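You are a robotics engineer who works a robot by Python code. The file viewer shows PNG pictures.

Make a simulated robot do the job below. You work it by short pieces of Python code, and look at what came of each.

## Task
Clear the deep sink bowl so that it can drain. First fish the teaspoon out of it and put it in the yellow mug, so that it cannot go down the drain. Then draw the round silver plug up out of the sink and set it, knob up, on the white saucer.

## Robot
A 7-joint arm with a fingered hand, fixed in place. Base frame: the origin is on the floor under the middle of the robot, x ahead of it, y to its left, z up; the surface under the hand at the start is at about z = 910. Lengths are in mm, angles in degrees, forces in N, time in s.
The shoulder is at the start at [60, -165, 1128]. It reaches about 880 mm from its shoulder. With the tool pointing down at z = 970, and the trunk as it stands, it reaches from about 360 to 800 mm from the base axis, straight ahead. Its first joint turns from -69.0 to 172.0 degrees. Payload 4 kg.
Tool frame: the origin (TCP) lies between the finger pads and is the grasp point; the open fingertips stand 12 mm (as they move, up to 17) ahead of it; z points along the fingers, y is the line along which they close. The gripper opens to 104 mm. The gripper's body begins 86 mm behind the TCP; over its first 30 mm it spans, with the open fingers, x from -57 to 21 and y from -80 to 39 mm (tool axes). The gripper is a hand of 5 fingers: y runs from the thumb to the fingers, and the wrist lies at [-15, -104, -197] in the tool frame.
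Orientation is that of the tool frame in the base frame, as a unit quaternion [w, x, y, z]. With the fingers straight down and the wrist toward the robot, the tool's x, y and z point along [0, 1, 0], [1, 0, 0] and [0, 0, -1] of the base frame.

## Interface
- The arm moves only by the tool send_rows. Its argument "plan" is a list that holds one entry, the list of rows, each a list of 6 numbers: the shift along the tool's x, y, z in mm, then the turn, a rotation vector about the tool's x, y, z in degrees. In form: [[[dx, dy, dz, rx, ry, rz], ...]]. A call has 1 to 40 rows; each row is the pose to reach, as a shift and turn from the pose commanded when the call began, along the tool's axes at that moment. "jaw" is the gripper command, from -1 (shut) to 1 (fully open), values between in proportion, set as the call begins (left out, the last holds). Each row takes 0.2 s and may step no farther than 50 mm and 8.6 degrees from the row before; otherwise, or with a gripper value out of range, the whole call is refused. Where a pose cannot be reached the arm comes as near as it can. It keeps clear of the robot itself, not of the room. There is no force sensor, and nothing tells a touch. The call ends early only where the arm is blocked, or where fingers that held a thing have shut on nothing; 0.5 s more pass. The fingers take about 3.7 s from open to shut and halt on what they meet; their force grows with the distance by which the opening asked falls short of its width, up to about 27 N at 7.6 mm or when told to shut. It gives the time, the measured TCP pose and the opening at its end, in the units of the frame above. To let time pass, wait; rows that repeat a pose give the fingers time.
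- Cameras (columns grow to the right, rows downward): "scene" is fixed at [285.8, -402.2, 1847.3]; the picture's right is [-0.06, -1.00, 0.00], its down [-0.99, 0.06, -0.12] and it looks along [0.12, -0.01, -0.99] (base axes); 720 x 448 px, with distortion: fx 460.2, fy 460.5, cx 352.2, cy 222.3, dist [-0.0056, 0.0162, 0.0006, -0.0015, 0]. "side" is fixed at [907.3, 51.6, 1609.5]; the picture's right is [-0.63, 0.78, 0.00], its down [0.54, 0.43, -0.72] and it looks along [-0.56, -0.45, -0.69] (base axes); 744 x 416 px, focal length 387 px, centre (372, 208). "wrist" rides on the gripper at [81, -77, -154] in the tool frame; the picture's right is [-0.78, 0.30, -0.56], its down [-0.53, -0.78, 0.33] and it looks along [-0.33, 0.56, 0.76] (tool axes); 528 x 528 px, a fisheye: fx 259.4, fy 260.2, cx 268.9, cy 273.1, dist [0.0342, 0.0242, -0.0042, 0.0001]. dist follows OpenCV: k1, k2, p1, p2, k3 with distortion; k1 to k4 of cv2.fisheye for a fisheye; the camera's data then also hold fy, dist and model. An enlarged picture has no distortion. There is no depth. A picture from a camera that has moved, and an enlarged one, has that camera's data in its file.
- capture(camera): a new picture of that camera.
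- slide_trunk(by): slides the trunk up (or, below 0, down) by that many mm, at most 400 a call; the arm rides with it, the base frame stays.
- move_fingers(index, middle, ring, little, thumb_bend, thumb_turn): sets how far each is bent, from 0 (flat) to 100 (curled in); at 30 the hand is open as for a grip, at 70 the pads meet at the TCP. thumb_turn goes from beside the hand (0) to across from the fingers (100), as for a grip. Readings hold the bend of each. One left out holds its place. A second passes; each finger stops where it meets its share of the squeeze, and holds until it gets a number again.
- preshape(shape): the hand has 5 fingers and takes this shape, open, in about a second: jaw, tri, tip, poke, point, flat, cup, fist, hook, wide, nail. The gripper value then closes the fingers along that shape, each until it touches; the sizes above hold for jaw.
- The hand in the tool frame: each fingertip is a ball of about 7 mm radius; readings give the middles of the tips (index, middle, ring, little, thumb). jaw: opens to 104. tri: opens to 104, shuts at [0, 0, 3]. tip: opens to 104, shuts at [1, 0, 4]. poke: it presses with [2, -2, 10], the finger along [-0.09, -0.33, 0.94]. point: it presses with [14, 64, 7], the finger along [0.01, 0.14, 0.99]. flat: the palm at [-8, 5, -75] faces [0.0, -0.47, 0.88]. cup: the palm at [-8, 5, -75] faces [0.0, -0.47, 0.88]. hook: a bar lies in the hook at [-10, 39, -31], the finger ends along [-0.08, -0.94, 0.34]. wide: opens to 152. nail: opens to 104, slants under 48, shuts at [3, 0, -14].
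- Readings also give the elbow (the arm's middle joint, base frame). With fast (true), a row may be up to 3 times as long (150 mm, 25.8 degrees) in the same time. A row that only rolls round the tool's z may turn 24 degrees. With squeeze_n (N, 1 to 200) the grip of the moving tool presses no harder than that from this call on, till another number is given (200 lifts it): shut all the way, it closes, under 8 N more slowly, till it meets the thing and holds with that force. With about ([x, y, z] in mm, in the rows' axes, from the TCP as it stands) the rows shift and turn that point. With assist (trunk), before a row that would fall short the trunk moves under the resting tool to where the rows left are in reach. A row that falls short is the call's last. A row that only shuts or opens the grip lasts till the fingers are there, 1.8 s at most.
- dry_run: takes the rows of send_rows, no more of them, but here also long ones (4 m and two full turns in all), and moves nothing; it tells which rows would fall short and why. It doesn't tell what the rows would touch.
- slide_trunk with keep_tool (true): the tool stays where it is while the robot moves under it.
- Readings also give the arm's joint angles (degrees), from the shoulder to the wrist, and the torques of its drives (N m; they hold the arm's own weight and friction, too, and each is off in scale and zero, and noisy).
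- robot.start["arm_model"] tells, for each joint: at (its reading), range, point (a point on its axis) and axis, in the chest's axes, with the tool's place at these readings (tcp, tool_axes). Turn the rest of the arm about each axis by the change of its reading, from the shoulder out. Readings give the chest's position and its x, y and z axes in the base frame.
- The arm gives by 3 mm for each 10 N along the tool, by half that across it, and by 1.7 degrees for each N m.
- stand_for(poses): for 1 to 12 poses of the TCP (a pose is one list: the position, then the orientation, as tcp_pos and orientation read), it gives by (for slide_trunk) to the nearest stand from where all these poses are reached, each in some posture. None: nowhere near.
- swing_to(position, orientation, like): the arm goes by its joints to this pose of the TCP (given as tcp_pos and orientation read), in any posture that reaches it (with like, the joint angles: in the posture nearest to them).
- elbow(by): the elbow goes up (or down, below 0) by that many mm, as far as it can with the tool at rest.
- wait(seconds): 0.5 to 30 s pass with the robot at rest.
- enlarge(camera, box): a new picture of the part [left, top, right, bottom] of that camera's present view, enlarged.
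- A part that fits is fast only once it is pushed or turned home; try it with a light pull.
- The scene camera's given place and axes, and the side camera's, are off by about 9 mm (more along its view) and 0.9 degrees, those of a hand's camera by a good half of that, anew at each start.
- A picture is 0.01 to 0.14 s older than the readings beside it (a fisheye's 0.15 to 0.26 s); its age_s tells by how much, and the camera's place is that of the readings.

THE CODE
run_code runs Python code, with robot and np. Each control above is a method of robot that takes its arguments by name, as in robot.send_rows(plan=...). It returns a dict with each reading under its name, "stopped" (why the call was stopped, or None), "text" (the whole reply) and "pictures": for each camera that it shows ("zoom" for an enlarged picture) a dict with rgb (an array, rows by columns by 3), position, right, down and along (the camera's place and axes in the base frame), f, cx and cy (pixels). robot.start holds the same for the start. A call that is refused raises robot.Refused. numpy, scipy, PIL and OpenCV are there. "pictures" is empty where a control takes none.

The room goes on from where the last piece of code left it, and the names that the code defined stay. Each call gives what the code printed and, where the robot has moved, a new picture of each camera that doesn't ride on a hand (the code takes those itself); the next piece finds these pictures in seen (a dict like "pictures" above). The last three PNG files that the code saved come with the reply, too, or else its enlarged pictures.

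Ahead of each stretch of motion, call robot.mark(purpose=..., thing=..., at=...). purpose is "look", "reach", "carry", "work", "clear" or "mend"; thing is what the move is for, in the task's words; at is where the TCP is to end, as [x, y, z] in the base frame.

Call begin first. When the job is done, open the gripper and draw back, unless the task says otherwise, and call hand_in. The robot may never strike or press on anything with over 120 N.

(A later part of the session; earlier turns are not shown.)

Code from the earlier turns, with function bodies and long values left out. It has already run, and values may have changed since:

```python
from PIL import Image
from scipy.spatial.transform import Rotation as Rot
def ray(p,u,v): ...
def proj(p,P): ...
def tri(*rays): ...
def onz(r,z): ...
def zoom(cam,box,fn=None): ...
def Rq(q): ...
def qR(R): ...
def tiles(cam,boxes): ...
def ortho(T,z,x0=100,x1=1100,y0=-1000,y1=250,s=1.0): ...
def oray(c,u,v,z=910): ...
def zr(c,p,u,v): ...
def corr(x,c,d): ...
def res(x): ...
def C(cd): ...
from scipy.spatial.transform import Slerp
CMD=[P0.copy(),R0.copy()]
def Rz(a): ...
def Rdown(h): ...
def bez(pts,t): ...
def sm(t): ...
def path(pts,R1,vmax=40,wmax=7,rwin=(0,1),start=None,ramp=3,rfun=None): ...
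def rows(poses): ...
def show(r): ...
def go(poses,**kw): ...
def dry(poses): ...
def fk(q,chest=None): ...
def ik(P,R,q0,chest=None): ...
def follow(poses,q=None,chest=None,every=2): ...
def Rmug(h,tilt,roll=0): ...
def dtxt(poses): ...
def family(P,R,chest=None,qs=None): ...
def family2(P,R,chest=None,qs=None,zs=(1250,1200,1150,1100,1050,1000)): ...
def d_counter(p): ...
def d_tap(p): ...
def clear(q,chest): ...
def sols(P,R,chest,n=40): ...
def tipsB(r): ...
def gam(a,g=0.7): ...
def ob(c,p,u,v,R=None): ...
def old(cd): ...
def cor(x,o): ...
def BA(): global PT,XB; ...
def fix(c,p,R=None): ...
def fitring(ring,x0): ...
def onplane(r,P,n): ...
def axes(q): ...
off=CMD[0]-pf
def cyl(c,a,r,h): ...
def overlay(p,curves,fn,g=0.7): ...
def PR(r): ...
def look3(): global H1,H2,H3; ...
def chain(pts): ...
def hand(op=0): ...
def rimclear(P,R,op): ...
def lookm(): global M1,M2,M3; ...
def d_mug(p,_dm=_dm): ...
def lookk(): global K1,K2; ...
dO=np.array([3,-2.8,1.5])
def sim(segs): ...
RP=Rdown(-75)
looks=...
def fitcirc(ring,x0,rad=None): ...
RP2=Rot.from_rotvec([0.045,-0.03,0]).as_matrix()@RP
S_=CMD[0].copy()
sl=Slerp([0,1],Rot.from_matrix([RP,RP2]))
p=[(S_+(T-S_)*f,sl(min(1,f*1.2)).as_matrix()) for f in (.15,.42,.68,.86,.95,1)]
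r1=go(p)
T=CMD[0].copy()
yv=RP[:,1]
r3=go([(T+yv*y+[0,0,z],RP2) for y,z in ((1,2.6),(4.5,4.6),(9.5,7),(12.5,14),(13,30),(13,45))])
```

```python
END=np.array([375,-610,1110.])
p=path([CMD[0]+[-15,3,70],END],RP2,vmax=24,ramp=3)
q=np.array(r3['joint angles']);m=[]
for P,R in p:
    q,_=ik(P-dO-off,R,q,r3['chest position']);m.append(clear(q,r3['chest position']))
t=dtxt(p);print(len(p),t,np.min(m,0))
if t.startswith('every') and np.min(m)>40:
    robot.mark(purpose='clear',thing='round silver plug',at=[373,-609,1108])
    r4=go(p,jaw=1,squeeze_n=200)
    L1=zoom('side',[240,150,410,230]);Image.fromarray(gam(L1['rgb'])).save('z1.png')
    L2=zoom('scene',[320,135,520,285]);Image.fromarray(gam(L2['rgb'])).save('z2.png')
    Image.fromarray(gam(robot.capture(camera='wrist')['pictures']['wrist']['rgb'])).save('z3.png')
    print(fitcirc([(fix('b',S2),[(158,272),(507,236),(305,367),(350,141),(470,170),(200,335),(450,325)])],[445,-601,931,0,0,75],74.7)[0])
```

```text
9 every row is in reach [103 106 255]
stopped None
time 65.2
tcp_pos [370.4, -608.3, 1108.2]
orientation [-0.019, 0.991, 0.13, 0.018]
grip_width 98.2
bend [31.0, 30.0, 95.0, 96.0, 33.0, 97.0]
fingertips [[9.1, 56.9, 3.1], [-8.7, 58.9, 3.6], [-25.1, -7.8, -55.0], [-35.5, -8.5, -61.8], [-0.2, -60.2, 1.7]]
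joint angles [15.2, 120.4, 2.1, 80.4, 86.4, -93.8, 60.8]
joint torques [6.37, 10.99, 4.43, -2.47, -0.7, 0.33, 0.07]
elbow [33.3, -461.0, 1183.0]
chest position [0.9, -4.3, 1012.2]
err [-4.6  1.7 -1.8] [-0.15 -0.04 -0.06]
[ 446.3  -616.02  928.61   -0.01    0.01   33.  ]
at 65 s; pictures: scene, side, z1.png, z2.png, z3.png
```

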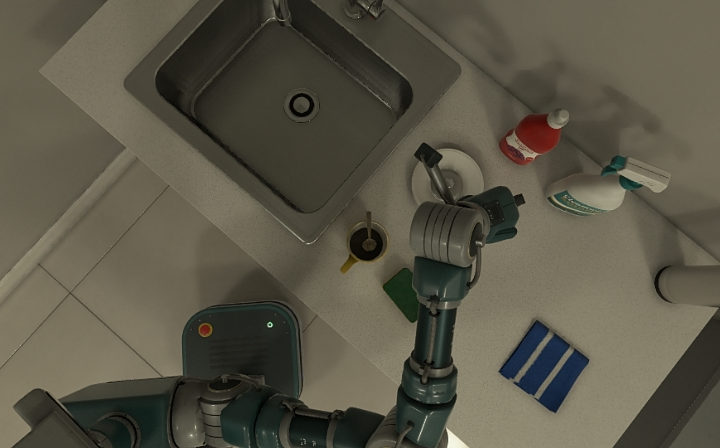

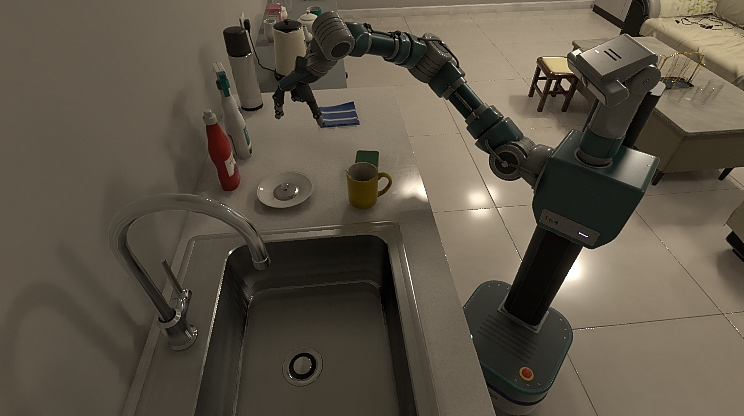

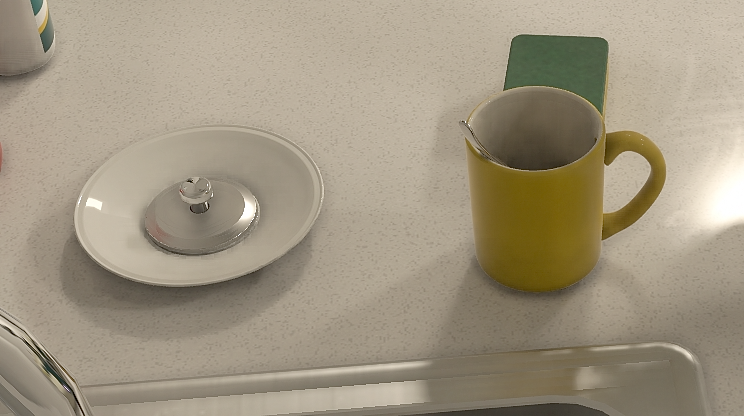

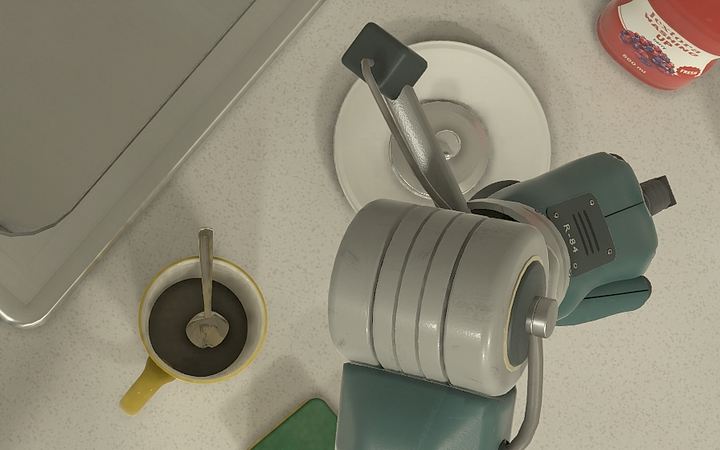

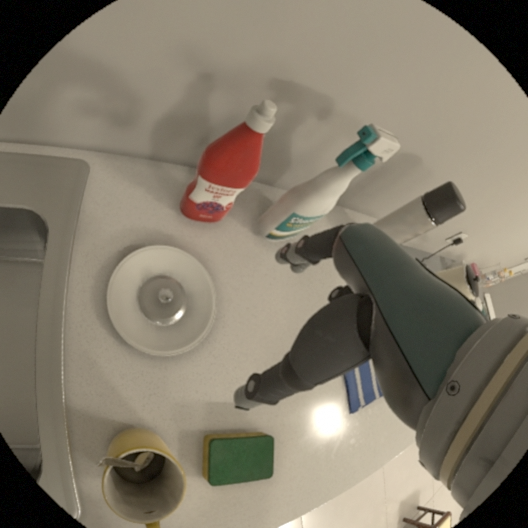

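Request:
hand_in()

```text
Handed in.
```

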